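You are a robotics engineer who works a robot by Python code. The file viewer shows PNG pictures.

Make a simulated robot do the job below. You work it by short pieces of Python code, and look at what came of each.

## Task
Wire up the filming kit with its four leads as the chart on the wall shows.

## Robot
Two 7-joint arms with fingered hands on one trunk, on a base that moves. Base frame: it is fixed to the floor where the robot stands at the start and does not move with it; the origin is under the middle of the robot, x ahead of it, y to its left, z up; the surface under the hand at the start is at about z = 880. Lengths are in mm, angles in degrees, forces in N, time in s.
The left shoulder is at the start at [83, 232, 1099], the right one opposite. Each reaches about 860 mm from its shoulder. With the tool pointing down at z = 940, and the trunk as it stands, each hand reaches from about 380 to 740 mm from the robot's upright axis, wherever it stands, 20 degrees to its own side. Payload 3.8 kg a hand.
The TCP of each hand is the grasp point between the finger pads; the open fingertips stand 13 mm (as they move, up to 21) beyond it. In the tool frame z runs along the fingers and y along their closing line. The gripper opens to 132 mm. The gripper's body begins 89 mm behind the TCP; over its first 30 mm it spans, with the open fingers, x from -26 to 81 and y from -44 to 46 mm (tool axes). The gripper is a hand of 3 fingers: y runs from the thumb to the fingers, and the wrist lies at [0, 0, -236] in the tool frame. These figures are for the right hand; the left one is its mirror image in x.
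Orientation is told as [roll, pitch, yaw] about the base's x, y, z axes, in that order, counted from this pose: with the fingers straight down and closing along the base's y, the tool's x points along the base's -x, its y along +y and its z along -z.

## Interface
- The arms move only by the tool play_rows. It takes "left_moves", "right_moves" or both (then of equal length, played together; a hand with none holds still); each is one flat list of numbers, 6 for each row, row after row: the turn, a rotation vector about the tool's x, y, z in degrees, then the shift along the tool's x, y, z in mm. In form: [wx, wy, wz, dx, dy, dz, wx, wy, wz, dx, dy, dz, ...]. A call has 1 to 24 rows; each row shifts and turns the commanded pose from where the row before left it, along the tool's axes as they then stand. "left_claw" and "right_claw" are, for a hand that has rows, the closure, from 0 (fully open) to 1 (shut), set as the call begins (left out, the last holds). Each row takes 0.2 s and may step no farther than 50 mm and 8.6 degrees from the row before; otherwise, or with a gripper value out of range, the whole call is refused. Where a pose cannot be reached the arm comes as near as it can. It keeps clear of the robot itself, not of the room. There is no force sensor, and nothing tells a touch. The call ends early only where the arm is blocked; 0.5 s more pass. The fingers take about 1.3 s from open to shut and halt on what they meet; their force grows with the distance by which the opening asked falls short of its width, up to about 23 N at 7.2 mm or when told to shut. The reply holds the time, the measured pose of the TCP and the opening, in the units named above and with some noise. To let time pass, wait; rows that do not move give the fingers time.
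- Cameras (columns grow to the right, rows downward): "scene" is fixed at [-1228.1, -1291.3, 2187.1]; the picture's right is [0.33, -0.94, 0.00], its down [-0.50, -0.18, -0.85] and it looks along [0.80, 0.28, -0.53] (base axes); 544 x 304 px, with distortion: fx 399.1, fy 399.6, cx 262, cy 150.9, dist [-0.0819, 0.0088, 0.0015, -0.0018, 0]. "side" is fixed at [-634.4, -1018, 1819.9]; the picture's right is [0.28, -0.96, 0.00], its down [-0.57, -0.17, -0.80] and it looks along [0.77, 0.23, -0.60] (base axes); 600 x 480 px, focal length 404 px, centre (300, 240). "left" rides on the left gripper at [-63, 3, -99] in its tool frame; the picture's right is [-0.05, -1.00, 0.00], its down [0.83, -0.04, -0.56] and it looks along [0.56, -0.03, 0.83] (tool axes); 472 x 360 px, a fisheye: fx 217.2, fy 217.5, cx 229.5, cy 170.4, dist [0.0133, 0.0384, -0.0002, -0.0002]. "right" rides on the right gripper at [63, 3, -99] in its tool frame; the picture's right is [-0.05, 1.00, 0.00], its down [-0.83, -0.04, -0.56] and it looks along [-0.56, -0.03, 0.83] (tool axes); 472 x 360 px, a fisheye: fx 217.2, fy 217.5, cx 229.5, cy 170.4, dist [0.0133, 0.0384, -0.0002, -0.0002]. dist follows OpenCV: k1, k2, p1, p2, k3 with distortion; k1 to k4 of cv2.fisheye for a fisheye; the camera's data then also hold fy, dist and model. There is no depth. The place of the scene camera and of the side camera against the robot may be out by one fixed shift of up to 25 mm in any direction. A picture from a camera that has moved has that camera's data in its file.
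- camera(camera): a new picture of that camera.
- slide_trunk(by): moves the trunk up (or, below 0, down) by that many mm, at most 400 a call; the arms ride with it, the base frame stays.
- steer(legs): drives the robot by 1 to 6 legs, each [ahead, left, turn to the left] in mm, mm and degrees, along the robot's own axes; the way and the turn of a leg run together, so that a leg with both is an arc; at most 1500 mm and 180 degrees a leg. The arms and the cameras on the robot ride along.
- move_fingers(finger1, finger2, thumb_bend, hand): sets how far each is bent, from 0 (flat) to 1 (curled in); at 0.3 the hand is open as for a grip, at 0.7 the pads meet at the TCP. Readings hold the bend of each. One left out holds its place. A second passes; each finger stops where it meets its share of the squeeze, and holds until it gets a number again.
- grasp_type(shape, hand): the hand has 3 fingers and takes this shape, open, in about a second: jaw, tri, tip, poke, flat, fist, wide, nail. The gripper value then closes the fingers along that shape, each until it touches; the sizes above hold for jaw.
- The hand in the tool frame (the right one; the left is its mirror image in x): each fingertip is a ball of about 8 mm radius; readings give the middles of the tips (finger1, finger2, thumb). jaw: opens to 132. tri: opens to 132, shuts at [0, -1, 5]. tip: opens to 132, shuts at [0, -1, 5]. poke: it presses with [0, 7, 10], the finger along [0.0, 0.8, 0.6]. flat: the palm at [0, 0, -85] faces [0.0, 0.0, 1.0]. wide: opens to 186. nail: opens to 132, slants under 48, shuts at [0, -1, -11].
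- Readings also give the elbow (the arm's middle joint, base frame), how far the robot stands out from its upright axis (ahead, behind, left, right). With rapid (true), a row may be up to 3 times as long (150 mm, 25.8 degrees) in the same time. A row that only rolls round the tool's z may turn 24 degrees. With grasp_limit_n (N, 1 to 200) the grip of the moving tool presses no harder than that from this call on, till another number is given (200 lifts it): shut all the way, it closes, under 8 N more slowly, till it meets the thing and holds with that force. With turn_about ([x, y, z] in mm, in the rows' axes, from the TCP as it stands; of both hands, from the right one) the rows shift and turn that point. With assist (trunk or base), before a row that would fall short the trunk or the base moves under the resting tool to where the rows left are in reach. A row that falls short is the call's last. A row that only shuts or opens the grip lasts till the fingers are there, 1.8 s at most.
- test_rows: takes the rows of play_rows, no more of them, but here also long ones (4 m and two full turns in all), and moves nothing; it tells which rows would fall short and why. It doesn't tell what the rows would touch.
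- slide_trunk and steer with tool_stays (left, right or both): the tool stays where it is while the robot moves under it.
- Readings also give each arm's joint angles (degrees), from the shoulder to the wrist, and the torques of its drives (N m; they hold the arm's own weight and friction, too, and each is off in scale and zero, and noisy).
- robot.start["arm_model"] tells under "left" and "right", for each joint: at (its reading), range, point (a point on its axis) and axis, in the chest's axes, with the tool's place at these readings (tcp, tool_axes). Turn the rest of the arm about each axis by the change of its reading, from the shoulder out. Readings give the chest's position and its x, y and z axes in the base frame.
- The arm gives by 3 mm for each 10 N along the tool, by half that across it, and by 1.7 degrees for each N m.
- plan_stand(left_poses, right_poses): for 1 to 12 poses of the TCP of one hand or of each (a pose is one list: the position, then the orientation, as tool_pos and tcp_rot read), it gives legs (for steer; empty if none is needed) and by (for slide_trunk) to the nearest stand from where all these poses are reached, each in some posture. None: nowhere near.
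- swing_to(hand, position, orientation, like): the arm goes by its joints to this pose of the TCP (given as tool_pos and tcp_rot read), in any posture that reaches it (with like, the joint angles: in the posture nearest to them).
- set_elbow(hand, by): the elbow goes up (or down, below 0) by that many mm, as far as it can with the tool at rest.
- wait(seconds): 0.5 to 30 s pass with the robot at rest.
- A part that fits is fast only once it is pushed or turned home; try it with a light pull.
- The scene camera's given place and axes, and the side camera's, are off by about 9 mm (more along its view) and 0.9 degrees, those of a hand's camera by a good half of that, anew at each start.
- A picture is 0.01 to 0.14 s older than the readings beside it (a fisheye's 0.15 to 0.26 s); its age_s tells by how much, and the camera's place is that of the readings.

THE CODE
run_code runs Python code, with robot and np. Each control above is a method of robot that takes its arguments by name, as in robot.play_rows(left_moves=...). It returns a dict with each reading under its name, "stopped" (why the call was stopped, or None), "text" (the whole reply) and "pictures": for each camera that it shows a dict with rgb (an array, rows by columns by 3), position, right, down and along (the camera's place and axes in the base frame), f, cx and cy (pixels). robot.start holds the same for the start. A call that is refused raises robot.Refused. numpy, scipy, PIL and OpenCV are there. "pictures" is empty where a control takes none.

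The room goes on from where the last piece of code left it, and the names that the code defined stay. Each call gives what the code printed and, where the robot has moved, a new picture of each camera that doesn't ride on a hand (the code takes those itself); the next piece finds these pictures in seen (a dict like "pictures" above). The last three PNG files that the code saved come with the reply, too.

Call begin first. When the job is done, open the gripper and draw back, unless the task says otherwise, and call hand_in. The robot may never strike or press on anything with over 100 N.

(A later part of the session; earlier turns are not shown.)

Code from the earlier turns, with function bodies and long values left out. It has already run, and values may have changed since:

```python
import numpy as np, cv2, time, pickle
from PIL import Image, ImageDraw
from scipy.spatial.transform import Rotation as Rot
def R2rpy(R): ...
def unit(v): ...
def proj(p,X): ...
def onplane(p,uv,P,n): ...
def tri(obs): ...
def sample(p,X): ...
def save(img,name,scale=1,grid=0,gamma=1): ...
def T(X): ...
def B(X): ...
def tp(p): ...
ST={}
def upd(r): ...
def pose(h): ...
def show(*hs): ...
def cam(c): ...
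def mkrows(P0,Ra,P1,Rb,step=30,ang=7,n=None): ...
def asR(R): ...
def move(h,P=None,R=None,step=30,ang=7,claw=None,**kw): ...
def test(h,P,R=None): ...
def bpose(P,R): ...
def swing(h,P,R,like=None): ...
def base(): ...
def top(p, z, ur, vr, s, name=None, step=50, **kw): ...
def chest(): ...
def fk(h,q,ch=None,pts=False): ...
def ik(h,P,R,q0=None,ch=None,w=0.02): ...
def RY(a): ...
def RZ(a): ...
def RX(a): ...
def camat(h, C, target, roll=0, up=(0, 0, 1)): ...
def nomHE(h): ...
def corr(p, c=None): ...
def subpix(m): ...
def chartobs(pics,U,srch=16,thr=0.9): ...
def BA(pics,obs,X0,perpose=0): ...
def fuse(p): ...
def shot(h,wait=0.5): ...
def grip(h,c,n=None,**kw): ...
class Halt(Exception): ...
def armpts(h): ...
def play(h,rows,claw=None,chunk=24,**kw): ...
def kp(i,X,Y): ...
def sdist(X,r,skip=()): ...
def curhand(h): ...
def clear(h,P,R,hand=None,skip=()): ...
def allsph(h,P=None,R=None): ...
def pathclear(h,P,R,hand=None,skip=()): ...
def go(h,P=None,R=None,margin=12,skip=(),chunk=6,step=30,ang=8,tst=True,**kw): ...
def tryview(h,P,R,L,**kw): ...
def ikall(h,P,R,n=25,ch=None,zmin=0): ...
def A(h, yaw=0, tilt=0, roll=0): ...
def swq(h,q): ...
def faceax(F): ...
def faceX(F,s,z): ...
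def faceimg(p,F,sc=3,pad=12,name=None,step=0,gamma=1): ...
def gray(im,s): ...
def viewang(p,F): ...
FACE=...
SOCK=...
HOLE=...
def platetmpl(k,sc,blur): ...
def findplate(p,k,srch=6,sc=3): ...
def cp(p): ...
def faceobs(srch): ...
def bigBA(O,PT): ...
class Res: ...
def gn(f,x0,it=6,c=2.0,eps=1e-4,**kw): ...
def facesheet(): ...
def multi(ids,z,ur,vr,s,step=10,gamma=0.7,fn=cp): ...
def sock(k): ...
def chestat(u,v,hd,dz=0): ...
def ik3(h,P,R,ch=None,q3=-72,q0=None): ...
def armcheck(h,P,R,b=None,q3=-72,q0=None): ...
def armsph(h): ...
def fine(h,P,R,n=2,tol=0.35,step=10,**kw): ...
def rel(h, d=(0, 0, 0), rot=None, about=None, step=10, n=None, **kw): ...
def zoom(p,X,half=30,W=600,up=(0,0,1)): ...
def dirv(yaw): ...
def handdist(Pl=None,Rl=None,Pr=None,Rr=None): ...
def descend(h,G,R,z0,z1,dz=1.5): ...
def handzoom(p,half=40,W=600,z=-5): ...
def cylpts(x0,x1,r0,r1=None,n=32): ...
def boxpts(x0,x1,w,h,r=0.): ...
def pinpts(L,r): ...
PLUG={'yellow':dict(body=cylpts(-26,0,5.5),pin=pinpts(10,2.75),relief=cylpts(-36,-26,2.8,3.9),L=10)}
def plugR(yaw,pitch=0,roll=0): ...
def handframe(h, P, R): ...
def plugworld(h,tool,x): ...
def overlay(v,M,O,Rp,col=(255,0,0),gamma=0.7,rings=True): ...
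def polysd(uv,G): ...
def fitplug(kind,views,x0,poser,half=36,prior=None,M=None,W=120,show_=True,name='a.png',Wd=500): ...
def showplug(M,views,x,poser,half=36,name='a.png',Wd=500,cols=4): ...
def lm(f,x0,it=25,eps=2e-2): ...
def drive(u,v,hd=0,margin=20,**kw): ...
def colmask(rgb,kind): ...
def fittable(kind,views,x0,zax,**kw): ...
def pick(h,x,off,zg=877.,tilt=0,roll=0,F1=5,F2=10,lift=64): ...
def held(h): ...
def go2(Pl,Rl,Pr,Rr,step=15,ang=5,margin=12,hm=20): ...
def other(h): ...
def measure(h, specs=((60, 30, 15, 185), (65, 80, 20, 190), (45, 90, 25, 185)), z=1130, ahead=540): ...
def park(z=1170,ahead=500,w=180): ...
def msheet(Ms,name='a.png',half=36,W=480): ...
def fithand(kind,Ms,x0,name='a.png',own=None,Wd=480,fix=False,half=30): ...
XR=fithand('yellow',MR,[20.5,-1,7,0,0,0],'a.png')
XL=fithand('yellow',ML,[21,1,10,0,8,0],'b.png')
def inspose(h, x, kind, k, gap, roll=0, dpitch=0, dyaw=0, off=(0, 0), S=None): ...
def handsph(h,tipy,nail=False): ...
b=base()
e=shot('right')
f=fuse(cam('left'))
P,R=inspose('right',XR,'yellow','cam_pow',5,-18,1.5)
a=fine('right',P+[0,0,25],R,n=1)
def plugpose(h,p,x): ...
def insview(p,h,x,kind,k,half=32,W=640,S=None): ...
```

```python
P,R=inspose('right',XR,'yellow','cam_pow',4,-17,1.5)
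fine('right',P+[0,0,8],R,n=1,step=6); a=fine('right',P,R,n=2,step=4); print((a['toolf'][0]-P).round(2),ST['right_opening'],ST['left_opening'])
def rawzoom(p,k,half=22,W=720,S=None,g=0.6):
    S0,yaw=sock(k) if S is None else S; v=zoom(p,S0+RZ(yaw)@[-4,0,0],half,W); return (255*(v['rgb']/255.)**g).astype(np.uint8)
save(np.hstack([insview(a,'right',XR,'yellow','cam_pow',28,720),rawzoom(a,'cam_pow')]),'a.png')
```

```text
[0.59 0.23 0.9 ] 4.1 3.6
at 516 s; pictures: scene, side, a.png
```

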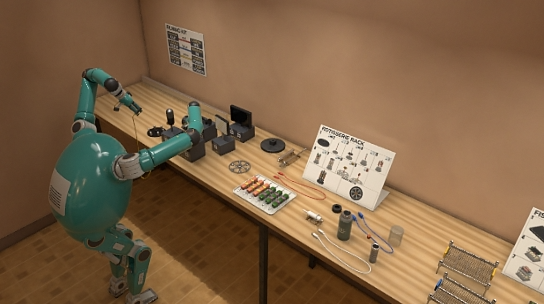

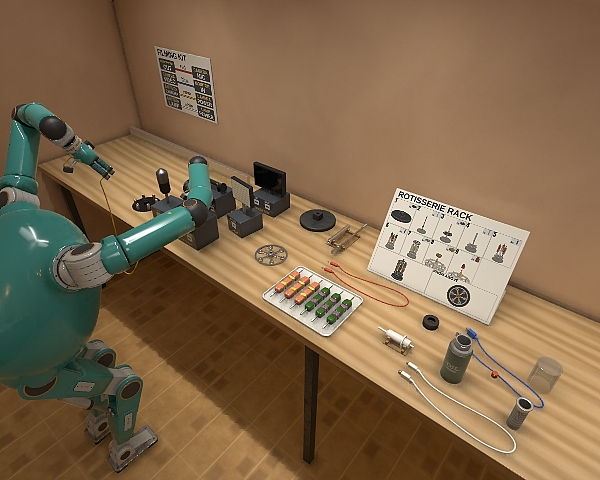

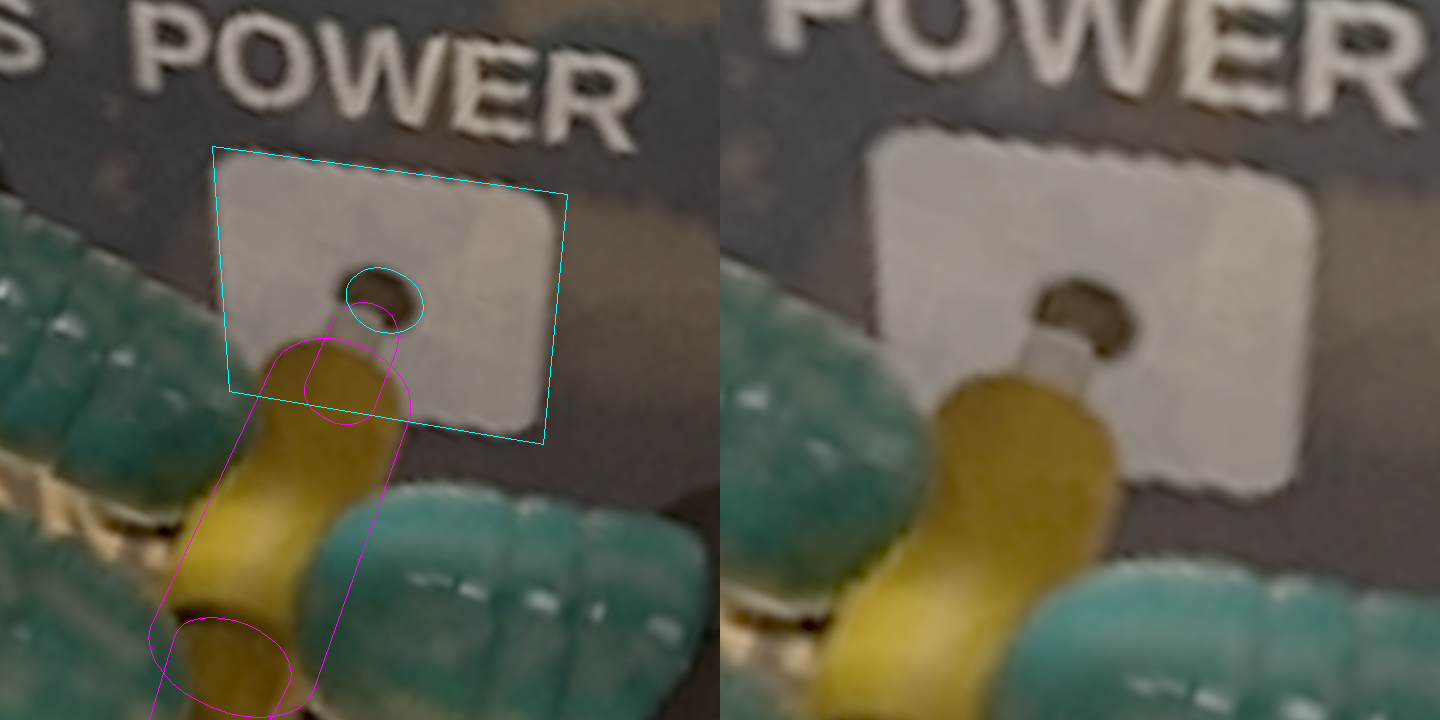

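```python
lib10 = r'''
def platefit(p,k,h=None,x=None,kind=None,S=None,dbg=None):
    S0,yaw=sock(k) if S is None else S; ex=RZ(yaw)@[0,-1,0]; ez=np.array([0,0,1.]); sc=4
    u,v=np.meshgrid(np.arange(-19,19.01,1/sc),np.arange(15.2,-17.01,-1/sc)); X=S0+u[...,None]*ex+v[...,None]*ez
    rgb=sample(p,X); g=gray(rgb,1.0); f=rgb.astype(np.float32)
    uv=proj(p,X).reshape(-1,2); ok=np.ones(len(uv),bool)
    if h is not None:
        O,Rp=plugworld(h,p['toolf'],x)
        for part in('body','pin','relief'): ok&=polysd(proj(p,O+PLUG[kind][part]@Rp.T),uv)>3.0
        Sx=handsph(h,float(np.abs(p['tips'][:,1]).mean()),True); P,R=p['toolf']; C=P+Sx[:,:3]@R.T-p['position']
        D=X.reshape(-1,3)-p['position']; D/=np.linalg.norm(D,axis=1)[:,None]; kk=Sx[:,2]>-60; C=C[kk]
        t=D@C.T; ok&=(np.sqrt(np.maximum((C**2).sum(1)-t**2,0))-Sx[kk,3]).min(1)>2.0
    ok=ok.reshape(u.shape); w,hh=HOLE[k]
    def model(a):
        xx=u-a[0]; yy=v-a[1]
        def box(A_,B_,r): q=np.stack([np.abs(xx)-A_+r,np.abs(yy)-B_+r]); return np.linalg.norm(np.maximum(q,0),axis=0)+np.minimum(q.max(0),0)-r
        dh=np.hypot(xx,yy)-w/2 if hh==0 else box(w/2,hh/2,0.2)
        return 1/(1+np.exp(np.clip((box(14,12.5,3)-a[4])/0.3,-30,30)))/(1+np.exp(np.clip(-(dh+a[4])/0.3,-30,30)))
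    a0=np.array([0,0,np.percentile(g[ok],15),np.percentile(g[ok],85),0])
    s=lm(lambda a:np.r_[((a[2]+(a[3]-a[2])*model(a))-g)[ok]/30,a[4]*20],a0)
    if dbg: save((rgb*(0.4+0.6*ok[...,None])).astype(np.uint8),dbg,4)
    return s.x[:2],float(np.sqrt(np.mean(s.fun**2))*30),float(ok.mean())
class Ins:
    def __init__(s,h,x,kind,k,roll=0,dpitch=0,dyaw=0):
        s.h,s.x,s.kind,s.k,s.roll,s.dpitch,s.dyaw=h,np.array(x[:6]),kind,k,roll,dpitch,dyaw; s.P=None; s.n=0; s.S=sock(k); s.log=[]; s.off=(0,0)
    def target(s,gap): return inspose(s.h,s.x,s.kind,s.k,gap,s.roll,s.dpitch,s.dyaw,s.off,s.S)
    def look(s,update=True):
        p=shot(s.h); s.p=p; Pm,Rm=p['toolf']; S0,yaw=s.S
        d,rms,fr=platefit(p,s.k,s.h,s.x,s.kind,s.S); seen_=S0+d[0]*(RZ(yaw)@[0,-1,0])+[0,0,d[1]]
        los=unit(S0-p['position']); e=S0-seen_; e-=los*(e@los); Pv=Pm+e
        if s.P is None: s.P=Pv; s.R=Rm; s.n=1
        elif update:
            s.n+=1; r=Pv-s.P; ra=los*(r@los); s.P=s.P+ra/min(s.n,6)+(r-ra)*0.9
            s.R=s.R@Rot.from_rotvec(Rot.from_matrix(s.R.T@Rm).as_rotvec()/min(s.n,3)).as_matrix()
        def tip(P,R):
            O,Rp=plugworld(s.h,(P,R),s.x); return RZ(yaw).T@(O+Rp@[PLUG[s.kind]['L'],0,0]-S0)
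        s.tipv=tip(Pv,Rm); s.tipm=tip(Pm,Rm); s.log.append(p)
        print('tip(depth,left,up): est',tip(s.P,s.R).round(2),'seen',s.tipv.round(2),'read',s.tipm.round(2),'plate',d.round(2),'rms %.0f vis %.2f'%(rms,fr),'open',ST[s.h+'_opening'])
        return p
    def to(s,gap,step=2.,look=True,update=True,**kw):
        P,R=s.target(gap); play(s.h,mkrows(s.P,s.R,P,R,step,2),**kw); s.P,s.R=P,R
        if look: return s.look(update)
    def sheet(s,n=3,name='a.png',half=24,W=600):
        ps=s.log[-n:]; save(np.hstack([rawzoom(p,s.k,half,W,s.S) for p in ps]),name)
'''
open('lib10.py','w').write(lib10); exec(lib10)
I=Ins('right',XR,'yellow','cam_pow',-17,1.5); I.look(); platefit(I.p,'cam_pow','right',XR,'yellow',dbg='b.png')
for g in (3.5,3,2.5,1.5,0.7): I.to(g)
I.sheet()
```

```text
tip(depth,left,up): est [-3.43 -0.31  0.72] seen [-3.43 -0.31  0.72] read [-3.43  0.29  0.91] plate [-0.6   0.19] rms 7 vis 0.68 open 4.1
tip(depth,left,up): est [-3.73  0.15 -0.14] seen [-3.78  0.18 -0.08] read [-3.8  -0.28 -0.25] plate [ 0.46 -0.19] rms 7 vis 0.70 open 4.1
tip(depth,left,up): est [-3.03 -0.58 -0.4 ] seen [-2.85 -0.58 -0.5 ] read [-2.73  0.19 -0.1 ] plate [-0.73  0.48] rms 7 vis 0.69 open 4.1
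tip(depth,left,up): est [-2.3   0.13  0.37] seen [-2.38  0.1   0.45] read [-1.73 -0.35  1.15] plate [0.61 1.19] rms 7 vis 0.62 open 4.1
tip(depth,left,up): est [-1.42  0.89  0.13] seen [-0.98  1.06 -0.22] read [-1.09  0.93 -0.4 ] plate [ 0.11 -0.27] rms 7 vis 0.67 open 4.1
tip(depth,left,up): est [-0.63 -0.13 -0.1 ] seen [-0.29 -0.1  -0.4 ] read [0.02 0.03 0.05] plate [-0.06  0.68] rms 8 vis 0.61 open 4.1
at 522 s; pictures: scene, side, b.png, a.png
```

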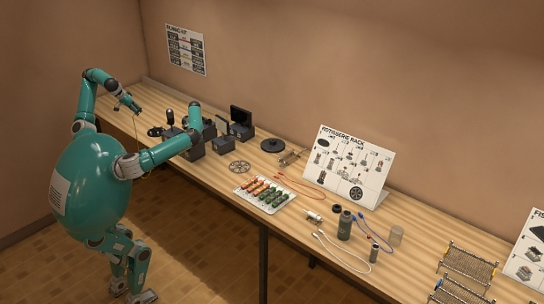

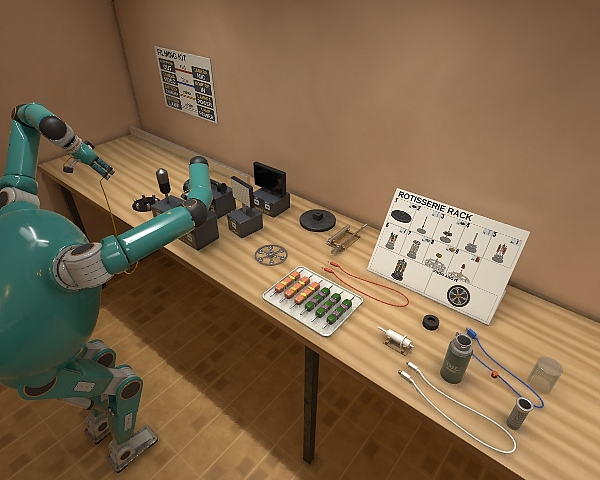

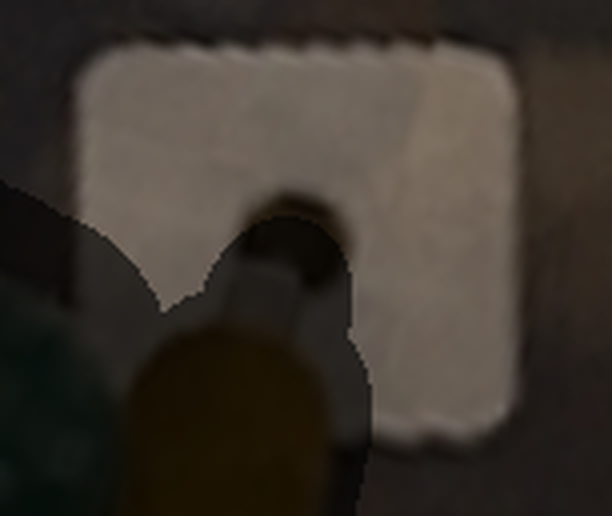

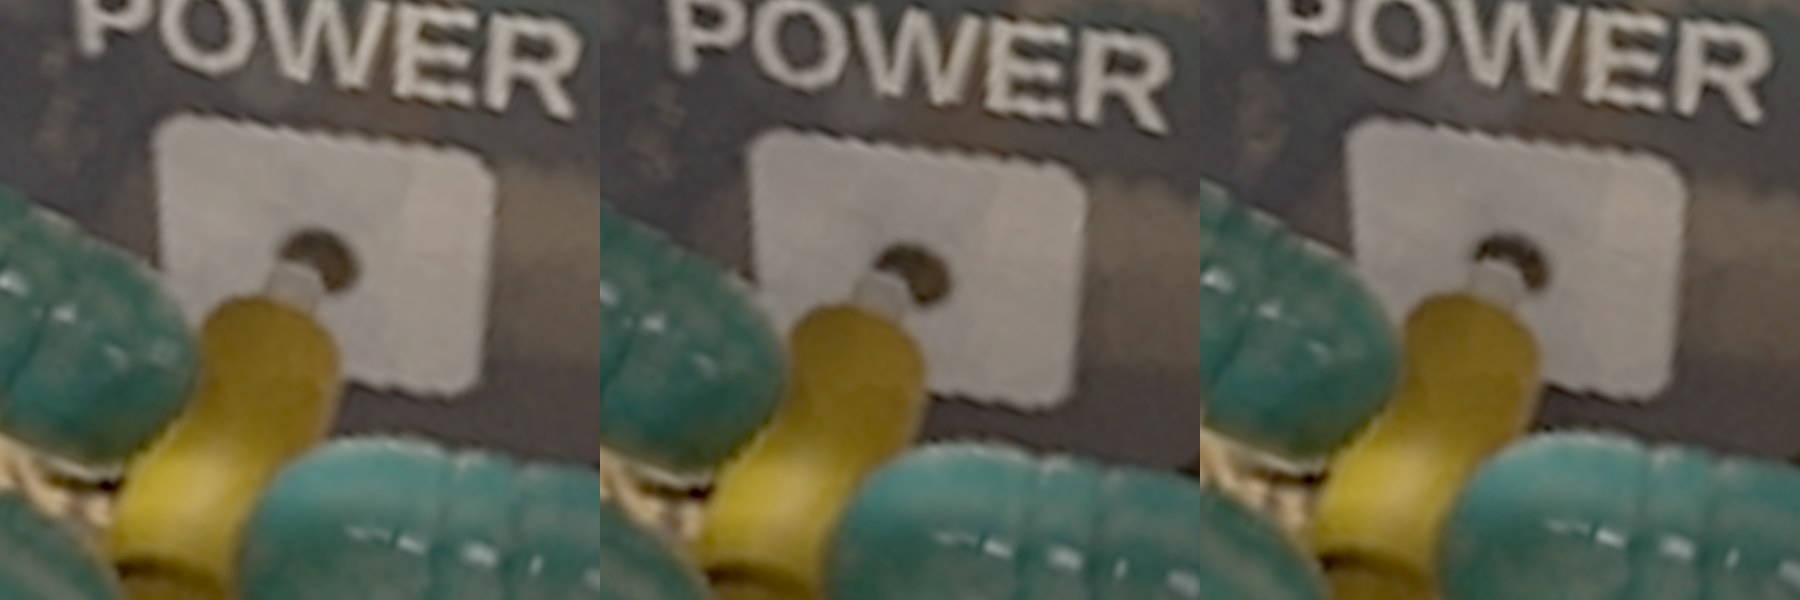

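```python
for g in (-3,-6,-8.5): I.to(g,step=1.0); print(ST['right_joint torques'])
I.sheet()
```

```text
tip(depth,left,up): est [ 2.69 -0.04 -0.36] seen [ 2.65 -0.02 -0.32] read [ 2.98 -0.33 -0.  ] plate [0.39 0.58] rms 7 vis 0.52 open 3.8
[20.2, 4.52, 6.98, -1.53, -0.22, 0.68, -0.12]
tip(depth,left,up): est [ 5.11  0.31 -0.37] seen [3.64 0.04 0.76] read [3.77 0.25 0.98] plate [-0.18  0.32] rms 6 vis 0.47 open 3.7
[20.5, 4.9, 7.01, -1.93, -0.54, 1.08, -0.14]
tip(depth,left,up): est [ 7.63 -0.16 -0.38] seen [ 5.83 -0.55  1.  ] read [5.99 0.34 1.47] plate [-0.85  0.61] rms 6 vis 0.39 open 3.7
[20.92, 5.34, 7.1, -2.73, -0.9, 1.37, -0.14]
at 527 s; pictures: scene, side, a.png
```

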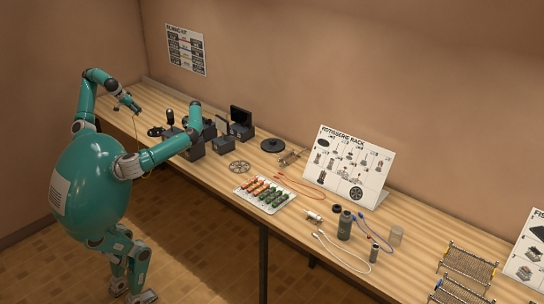

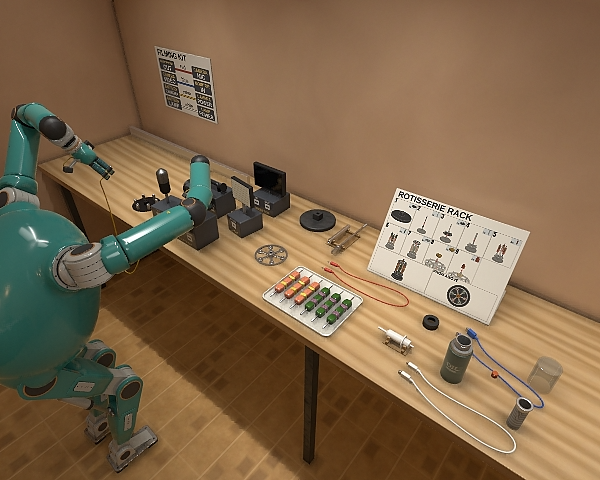

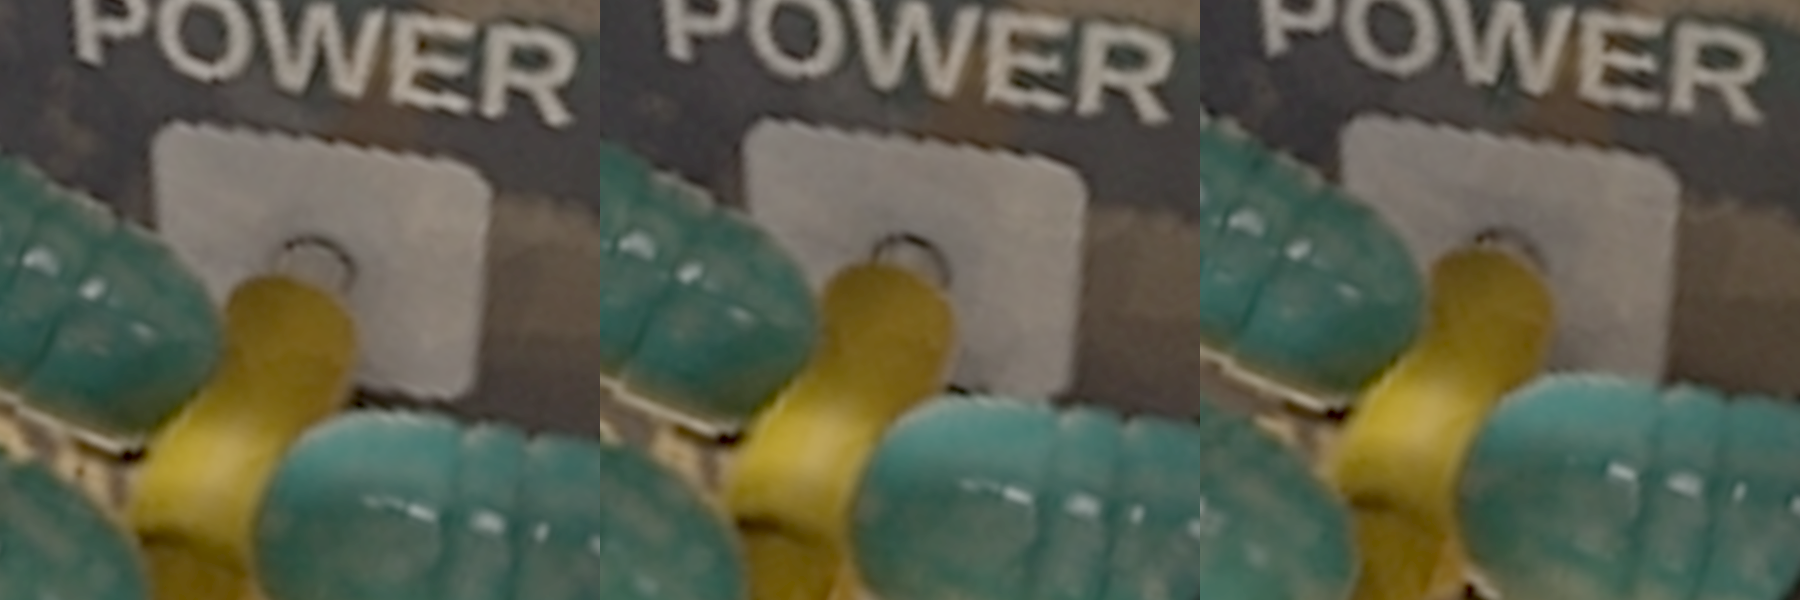

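```python
def wforce(h,tau0):
    q=np.array(ST[h+'_joint angles']); J=np.stack([(fk(h,q+0.01*np.eye(7)[i])[0]-fk(h,q)[0])/np.radians(0.01) for i in range(7)],1)/1000
    dt=np.array(ST[h+'_joint torques'])-tau0; w=1/np.array([.6,.4,.3,.2,.06,.06,.05])
    return np.linalg.lstsq(J.T*w[:,None],dt*w,rcond=None)[0]
def push(s,d,step=1.0,**kw):
    D=RZ(s.S[1])@np.asarray(d,float); play(s.h,mkrows(s.P,s.R,s.P+D,s.R,step,2),**kw); s.P=s.P+D
    s.look(False); print('   force on socket',wforce(s.h,s.tau0).round(1))
Ins.push=push
I.tau0=np.array([20.2,4.52,6.98,-1.53,-0.22,0.68,-0.12])
I.push([0,0,-1.0]); I.push([2.5,0,0]); I.push([2.5,0,0]); I.sheet()
```

```text
tip(depth,left,up): est [ 7.63 -0.16 -1.38] seen [ 6.28 -0.65  0.12] read [ 6.44 -0.72  0.3 ] plate [0.11 0.31] rms 7 vis 0.40 open 3.7
   force on socket [ 4.7 -0.  -0.6]
tip(depth,left,up): est [10.13 -0.16 -1.38] seen [ 6.53 -0.32  0.05] read [6.42 0.62 0.22] plate [-0.97  0.08] rms 7 vis 0.42 open 3.7
   force on socket [ 5.5  0.1 -0.5]
tip(depth,left,up): est [12.63 -0.16 -1.38] seen [ 8.57  0.45 -0.42] read [ 8.11  1.2  -0.73] plate [-0.88 -0.7 ] rms 6 vis 0.41 open 4.0
   force on socket [9.3 0.8 0.1]
at 530 s; pictures: scene, side, a.png
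```

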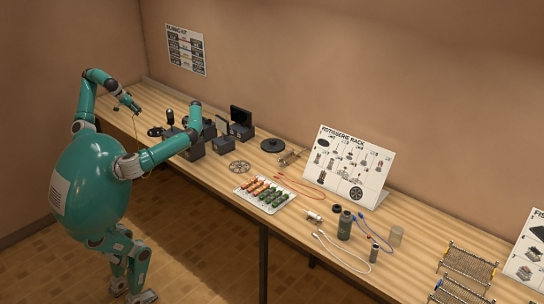

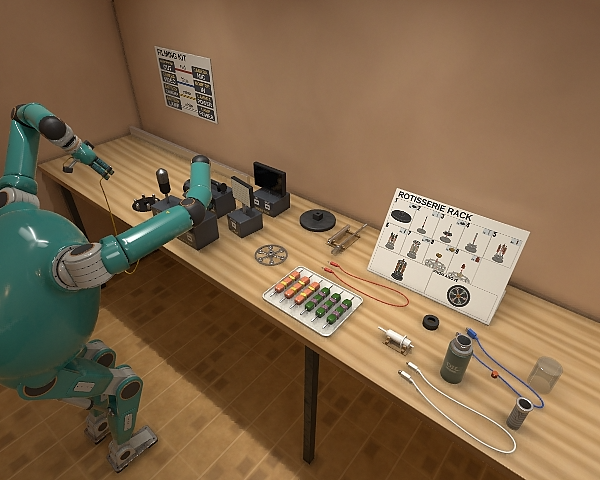

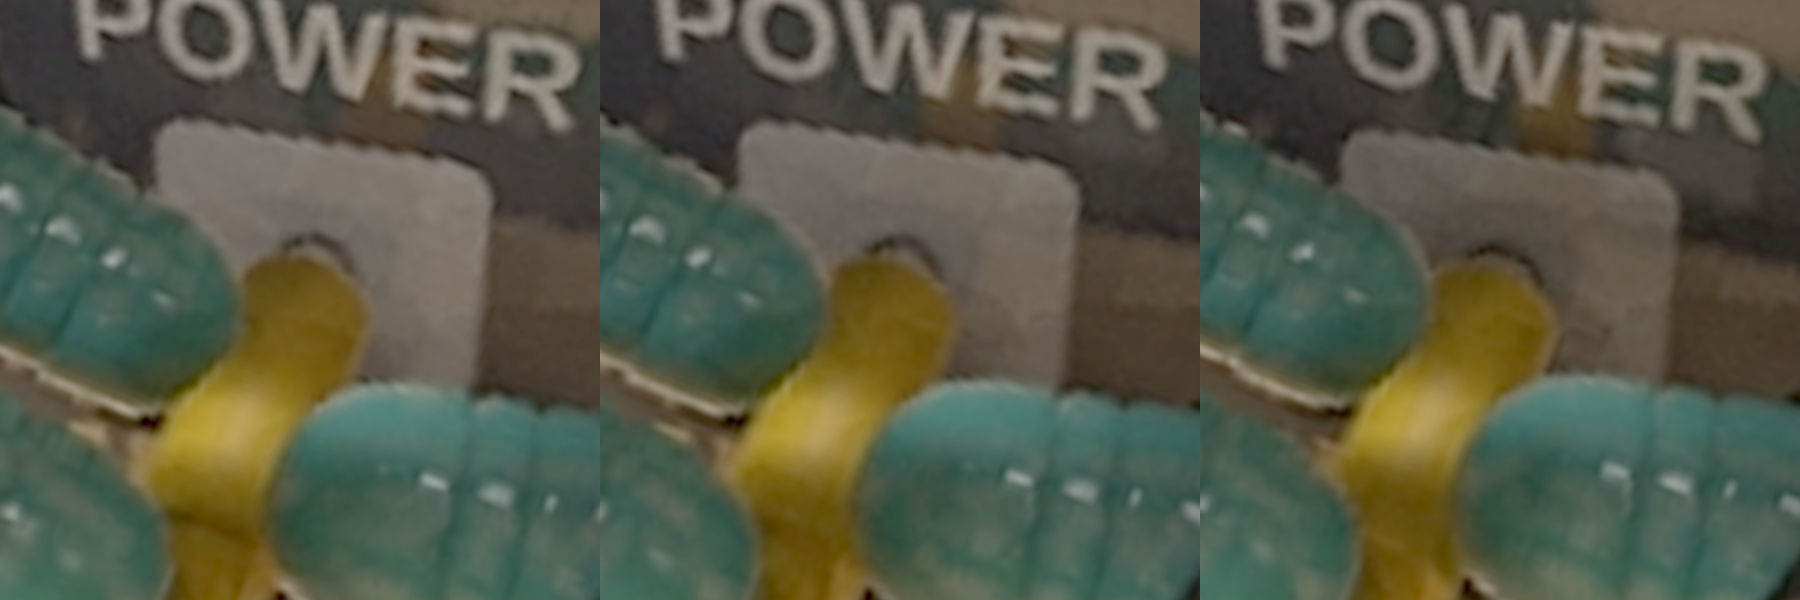

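```python
def fitsock(kind,ps,k,x0=(5,0,0),S=None,name='a.png',fix=False,Wd=640,half=30,refine=None):
    S0,yaw=sock(k) if S is None else S; L=PLUG[kind]['L']
    def poser(i,x):
        Rp=plugR(yaw+x[1],x[2]); return S0+(0 if refine is None else refine[i])-Rp@[L-x[0],0,0],Rp
    if fix: showplug(PLUG[kind],ps,np.array(x0,float),poser,half,name,Wd); return
    x=fitplug(kind,ps,x0,poser,prior=[5,10,10],show_=False); showplug(PLUG[kind],ps,x,poser,half,name,Wd); return x
def seenoff(s,p):
    d,_,_=platefit(p,s.k,s.h,s.x,s.kind,s.S); return d[0]*(RZ(s.S[1])@[0,-1,0])+np.array([0,0,d[1]])
p=I.log[-1]; q=I.log[-6]
print(fitsock('yellow',[q],'cam_pow',(2.7,0,0),refine=[seenoff(I,q)],name='b.png',Wd=800))
print(fitsock('yellow',[p],'cam_pow',refine=[seenoff(I,p)],Wd=800))
print(R2rpy(p['toolf'][1]).round(2),R2rpy(q['toolf'][1]).round(2),R2rpy(I.R).round(2),ST['right_fingertips'])
```

```text
[-0.38692448  0.45535518 -3.87229889]
[ 1.07897237  2.13101078 -8.42706723]
[16.74 -4.28  3.65] [16.6  -4.77  3.37] [16.74 -4.49  3.42] [[11.5, 7.6, -11.0], [-11.7, 9.2, -11.4], [0.1, -12.2, -11.5]]
at 530 s; pictures: b.png, a.png
```

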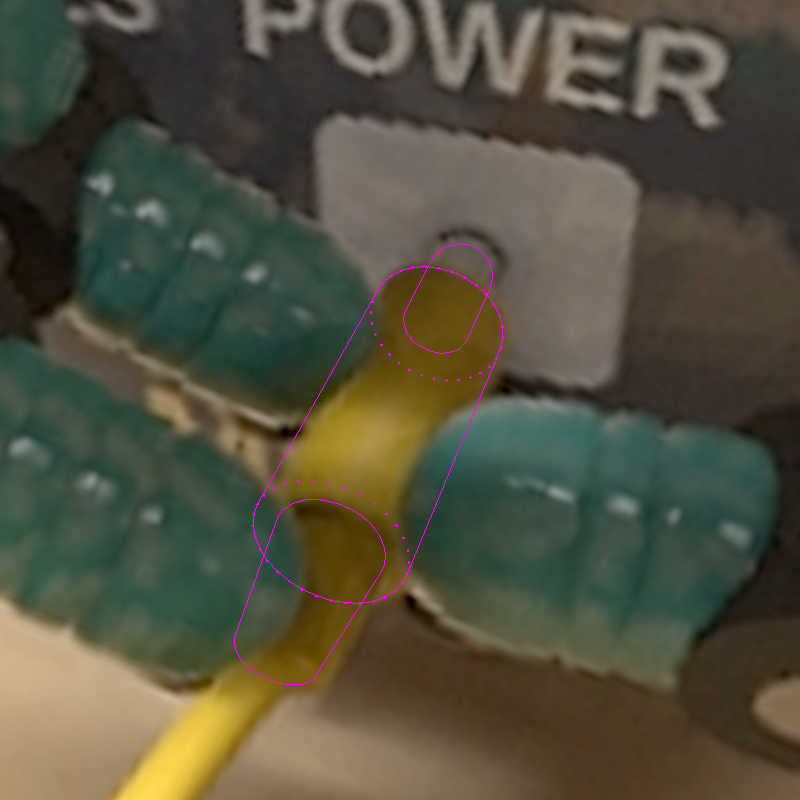

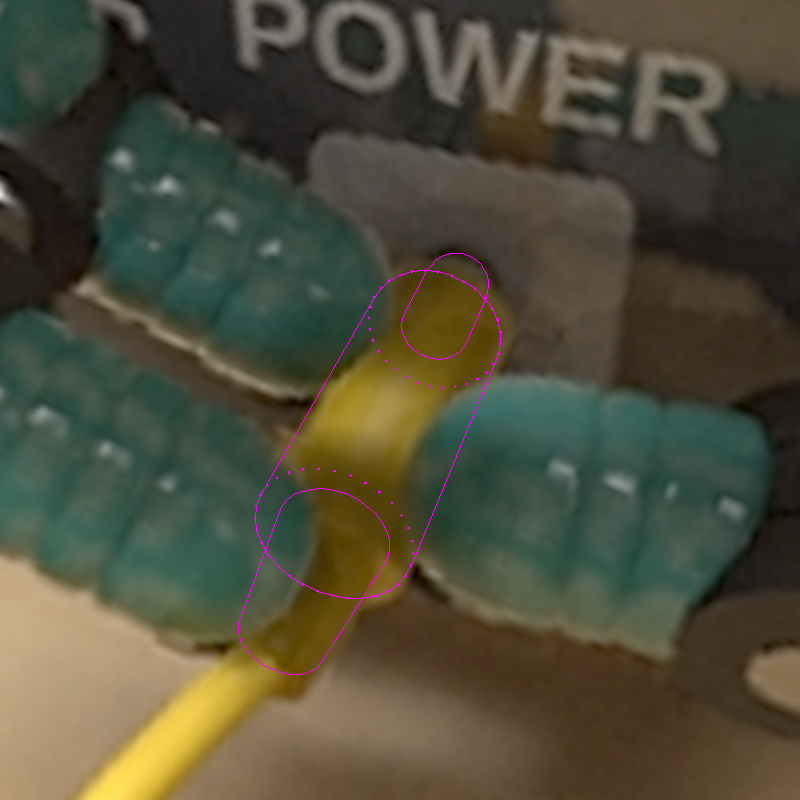

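```python
grip('right',1.0,grasp_limit_n=200); I.look(False); print(wforce('right',I.tau0).round(1))
I.push([2,0,0]); I.push([2,0,0]); I.sheet()
```

```text
tip(depth,left,up): est [12.63 -0.16 -1.38] seen [ 8.65  0.36 -0.39] read [ 8.22  1.17 -0.65] plate [-0.92 -0.63] rms 6 vis 0.40 open 2.8
[9.3 0.8 0.1]
tip(depth,left,up): est [14.63 -0.16 -1.38] seen [ 9.02  0.39 -0.57] read [9.57 0.88 0.21] plate [-0.34  1.25] rms 6 vis 0.33 open 2.5
   force on socket [11.5  1.1 -0.1]
tip(depth,left,up): est [16.63 -0.16 -1.38] seen [10.87  0.89 -1.77] read [11.75  0.22 -0.98] plate [0.92 1.57] rms 7 vis 0.29 open 2.5
   force on socket [11.2  2.4  0.1]
at 534 s; pictures: scene, side, a.png
```

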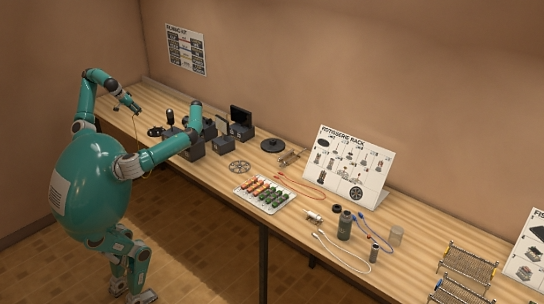

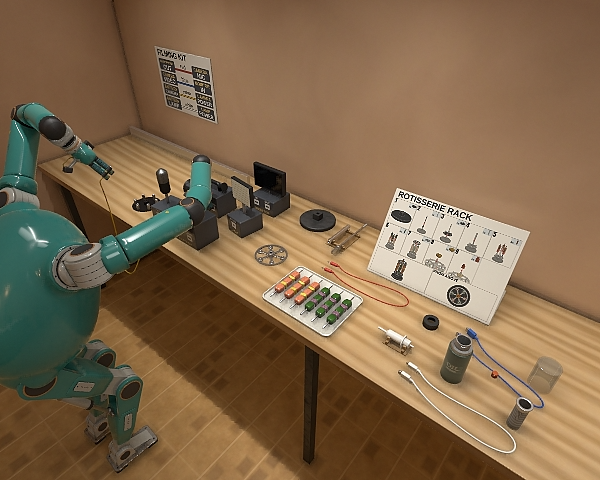

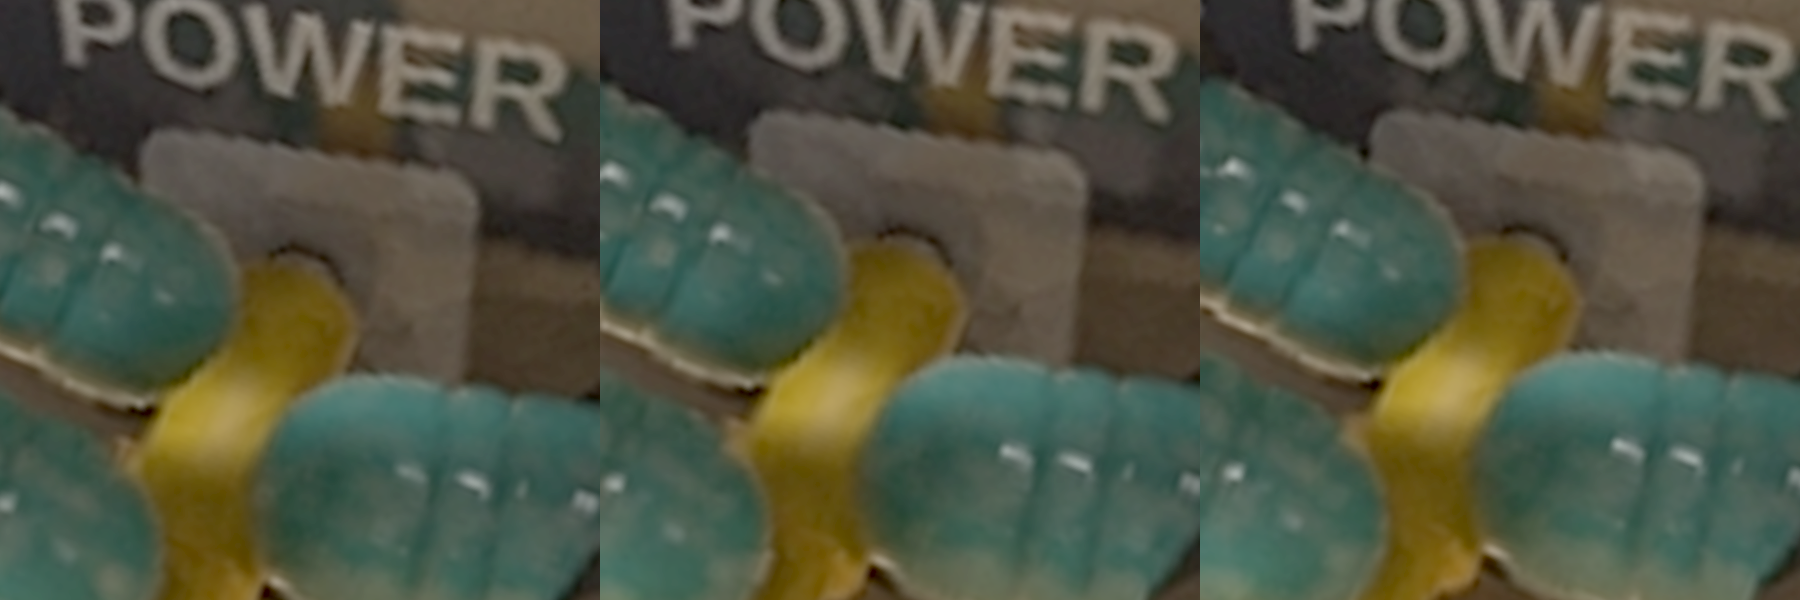

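```python
I.push([-4,-0.3,0.7])
for i in range(4): I.push([-1.7,0,0]); print('  ',ST['right_joint torques'])
I.sheet(4,W=480)
```

```text
tip(depth,left,up): est [12.63 -0.46 -0.68] seen [10.77  0.31 -1.19] read [11.71 -0.19 -0.29] plate [0.77 1.73] rms 7 vis 0.27 open 1.7
   force on socket [4.2 1.1 0.5]
tip(depth,left,up): est [10.93 -0.46 -0.68] seen [10.7   0.11 -1.09] read [11.65 -0.38 -0.17] plate [0.76 1.75] rms 7 vis 0.26 open 1.9
   force on socket [ 0.9  0.6 -0.6]
   [20.7, 4.24, 6.72, -1.64, -0.31, 0.9, -0.15]
tip(depth,left,up): est [ 9.23 -0.46 -0.68] seen [10.12 -0.32 -0.75] read [11.74 -0.69  0.94] plate [0.84 3.13] rms 5 vis 0.23 open 1.8
   force on socket [-4.   0.9 -0.7]
   [19.84, 2.55, 6.7, -0.54, 0.62, 0.16, -0.19]
tip(depth,left,up): est [ 7.53 -0.46 -0.68] seen [ 8.3  -1.13 -3.02] read [12.01 -1.22  1.11] plate [1.19 7.43] rms 6 vis 0.21 open 1.6
   force on socket [-7.   0.3 -0.3]
   [19.62, 2.29, 6.89, 0.68, 1.0, -0.38, -0.16]
tip(depth,left,up): est [ 5.83 -0.46 -0.68] seen [ 9.16 -0.43 -0.59] read [10.24 -0.87  0.52] plate [0.75 2.04] rms 7 vis 0.28 open 1.6
   force on socket [-8.4  0.1 -0.2]
   [19.5, 2.52, 6.78, 1.39, 1.2, -0.59, -0.1]
at 540 s; pictures: scene, side, a.png
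```

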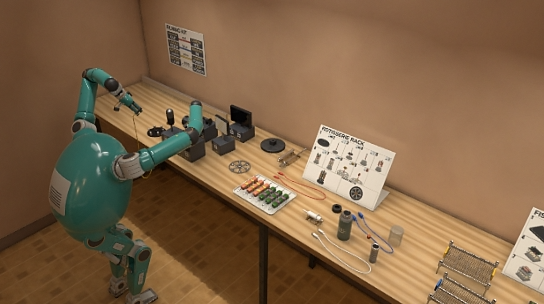

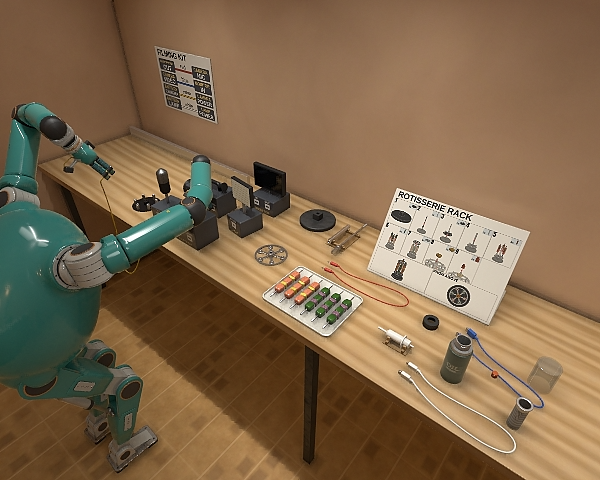

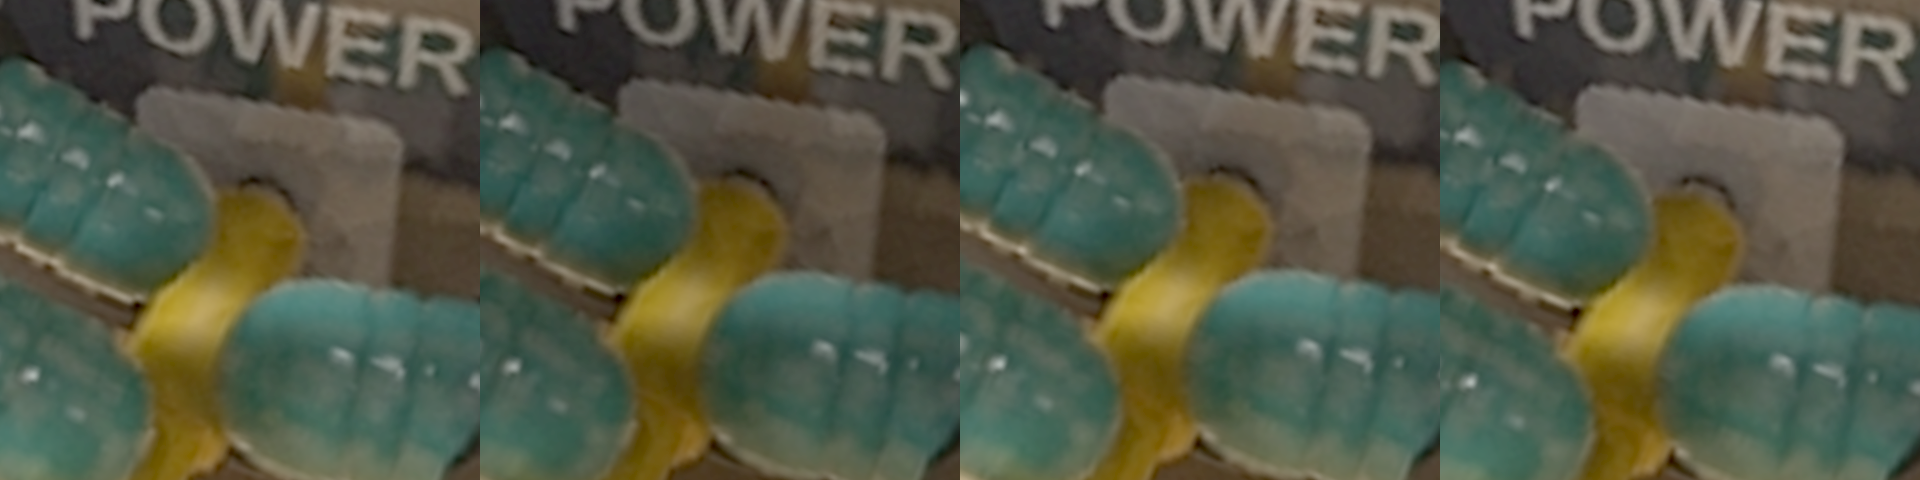

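```python
I.push([3.8,0,0])
grip('right',0.85); print(ST['right_opening']); a=shot('right'); tau_free=np.array(ST['right_joint torques']); print(tau_free)
rel('right',[-3,0,25],step=5); b=shot('right')
rel('right',[-3,-10,60],step=10); c=shot('right')
save(np.hstack([rawzoom(p,'cam_pow',35,640) for p in (a,b,c)]),'a.png'); print(ST['left_opening'])
```

```text
tip(depth,left,up): est [ 9.63 -0.46 -0.68] seen [ 8.91  0.06 -1.24] read [10.15 -0.47  0.03] plate [0.88 2.34] rms 8 vis 0.30 open 1.3
   force on socket [-0.9  1.2  0.8]
20.2
[19.8   4.49  6.36 -1.04  0.13  0.15 -0.13]
3.6
at 548 s; pictures: scene, side, a.png
```

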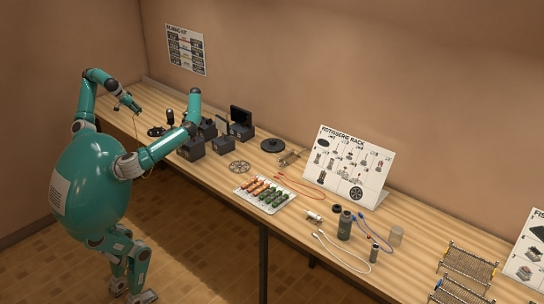

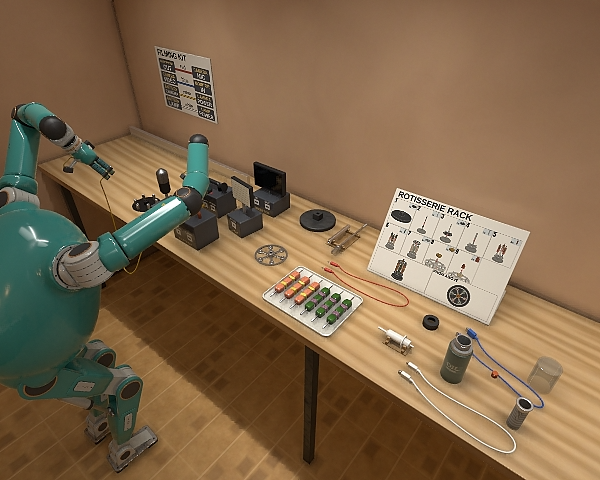

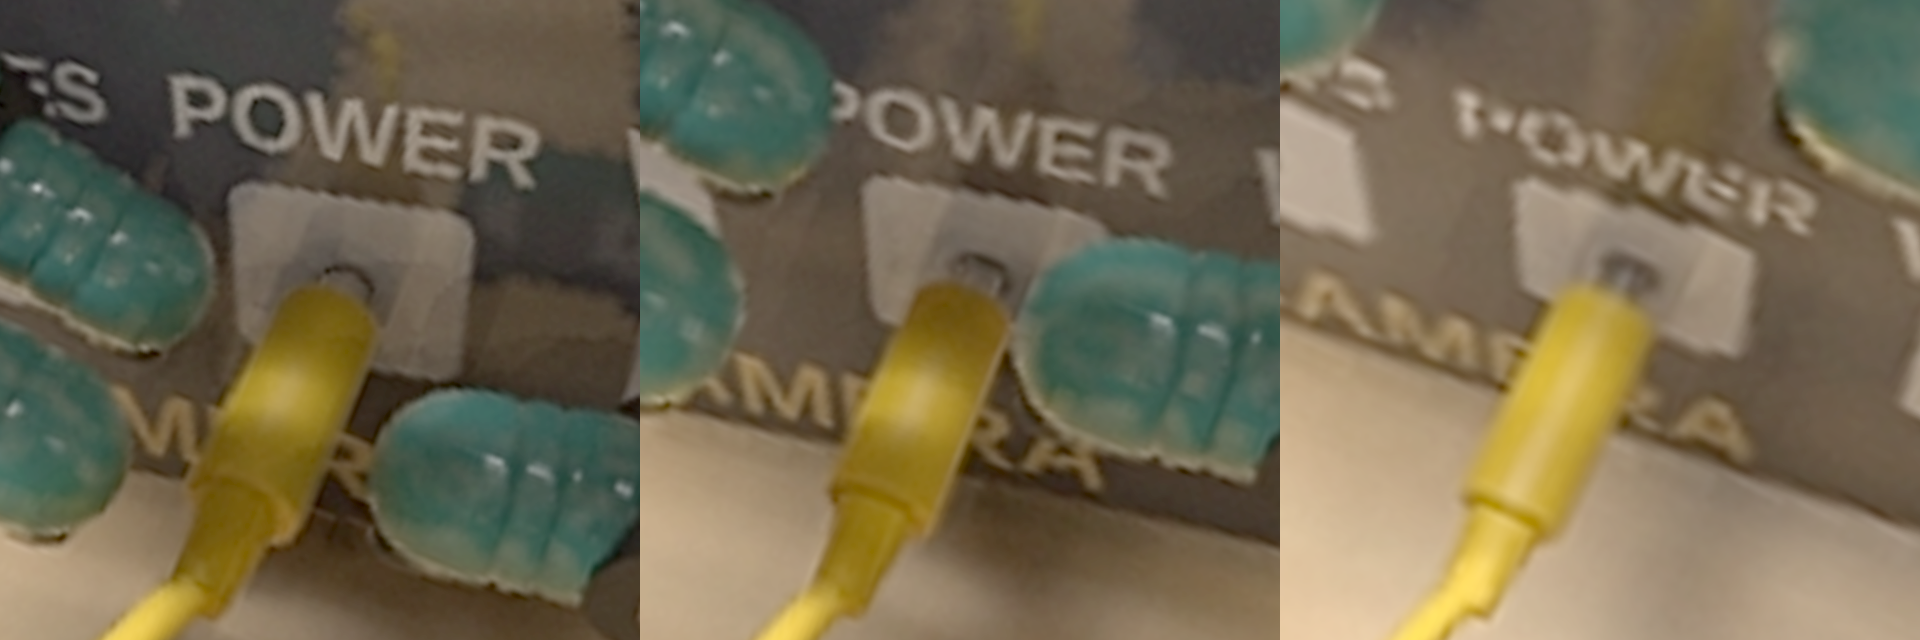

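```python
upd(robot.grasp_type(shape='jaw',hand='right')) if clear('right',*pose('right'),hand=(74,False))[0]>10 else print('stay nail')
W1=[]
for P,R in [([655,20,1040],A('right',0,0)),([700,25,1060],A('right',0,-15)),([640,-40,1040],A('right',55,10)),([655,-60,1075],A('right',80,0))]:
    tryview('right',P,R,W1,margin=10,step=20)
save(np.hstack([rawzoom(p,'cam_pow',45,480) for p in W1]),'a.png'); print(ST['left_opening'])
```

```text
147 (12.7, 'cam', [0, -73, 4]) [ 594.   21. 1134.] [134, 25, -77, 33, 100, -105, -53] [ 412. -132. 1197.]
skip right hand would fall short: row 1 (row 1: the arm is stretched; short by 44.0 mm and 14.0 degrees; no clear posture rea
skip path too near: (6.3, 'panel', [0, -76, -16])
148 (13.0, 'panel', [0, -76, -16]) [ 639. -121. 1167.] [135, 38, -78, 42, 103, -108, -134] [ 406. -201. 1212.]
3.6
at 553 s; pictures: scene, side, a.png
```

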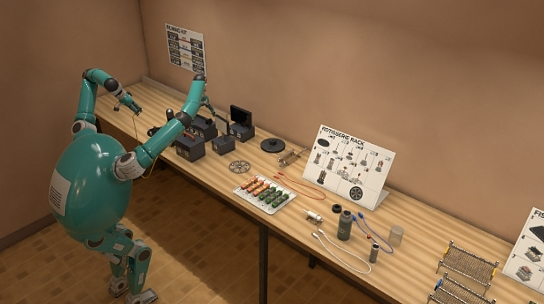

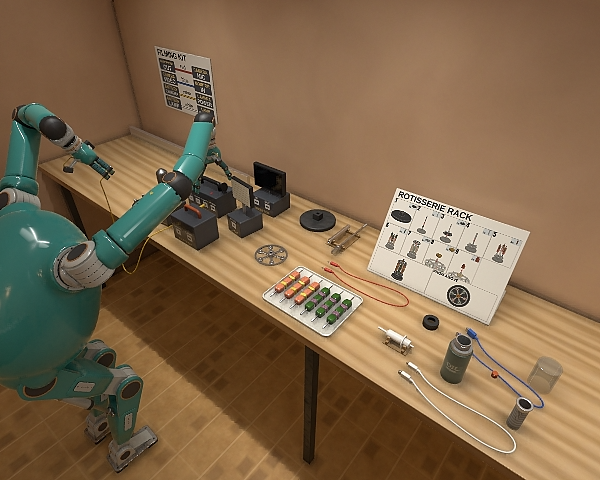

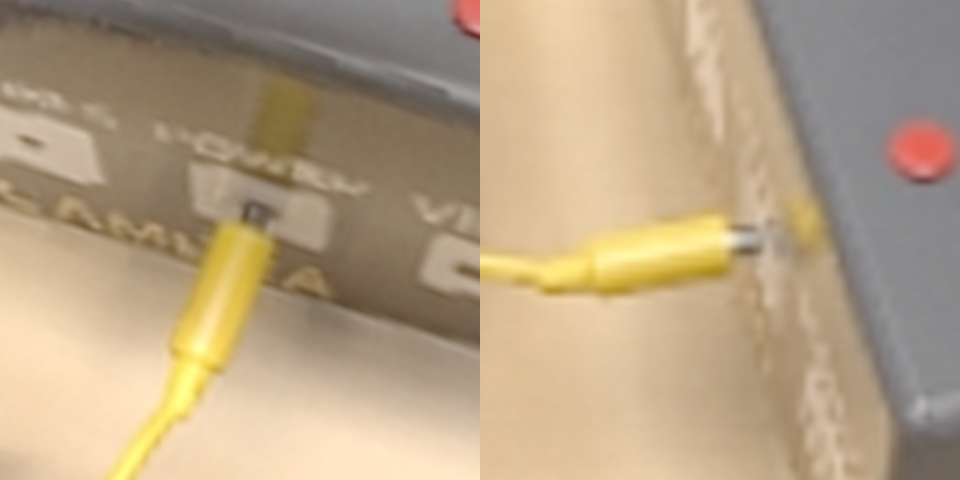

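```python
def refitface(f,ps,ks,srch=5,thr=0.8):
    F=FACE[f]; obs=[]
    for p in ps:
        for k in ks:
            r=findplate(p,k,srch)
            if r and r[2]>thr: obs.append((p,k,proj(p,faceX(F,r[0],r[1]))))
    def fn(x):
        G=dict(F,u=x[0],v=x[1],yaw=x[2]); return np.r_[np.concatenate([proj(p,faceX(G,SOCK[k][1],925))-uv for p,k,uv in obs]),(x[2]-F['yaw'])*0.1]
    s=lm(fn,[F['u'],F['v'],F['yaw']]); print(f,len(obs),'was',np.round([F['u'],F['v'],F['yaw']],2),'now',s.x.round(2),'res',np.abs(s.fun).max().round(2)); return s.x
xf=refitface('cam',[b,c]+W1,['cam_mic','cam_ph','cam_vid'])
FACE['cam'].update(u=xf[0],v=xf[1],yaw=xf[2]); print(sock('cam_pow'))
vs=[a,b,c]+W1
def poser(i,x): return x[:3]+vs[i]['right']*x[5+2*i]+vs[i]['down']*x[6+2*i],plugR(x[3],x[4])
x=fitplug('yellow',vs,[674,49.5,925,0,0]+[0]*10,poser,prior=[5,5,5,10,10]+[0.3]*10,Wd=480); print(x.round(2))
```

```text
cam 3 was [678.12  70.     0.52] now [680.71  69.23   1.42] res 0.23
(array([681.21256412,  49.03318515, 925.        ]), np.float64(1.421453417524681))
[674.81  48.73 926.25  -1.92   4.63  -0.25  -0.24   0.52   0.     0.42   0.01   0.02   0.24  -0.31  -0.7 ]
at 553 s; pictures: a.png
```

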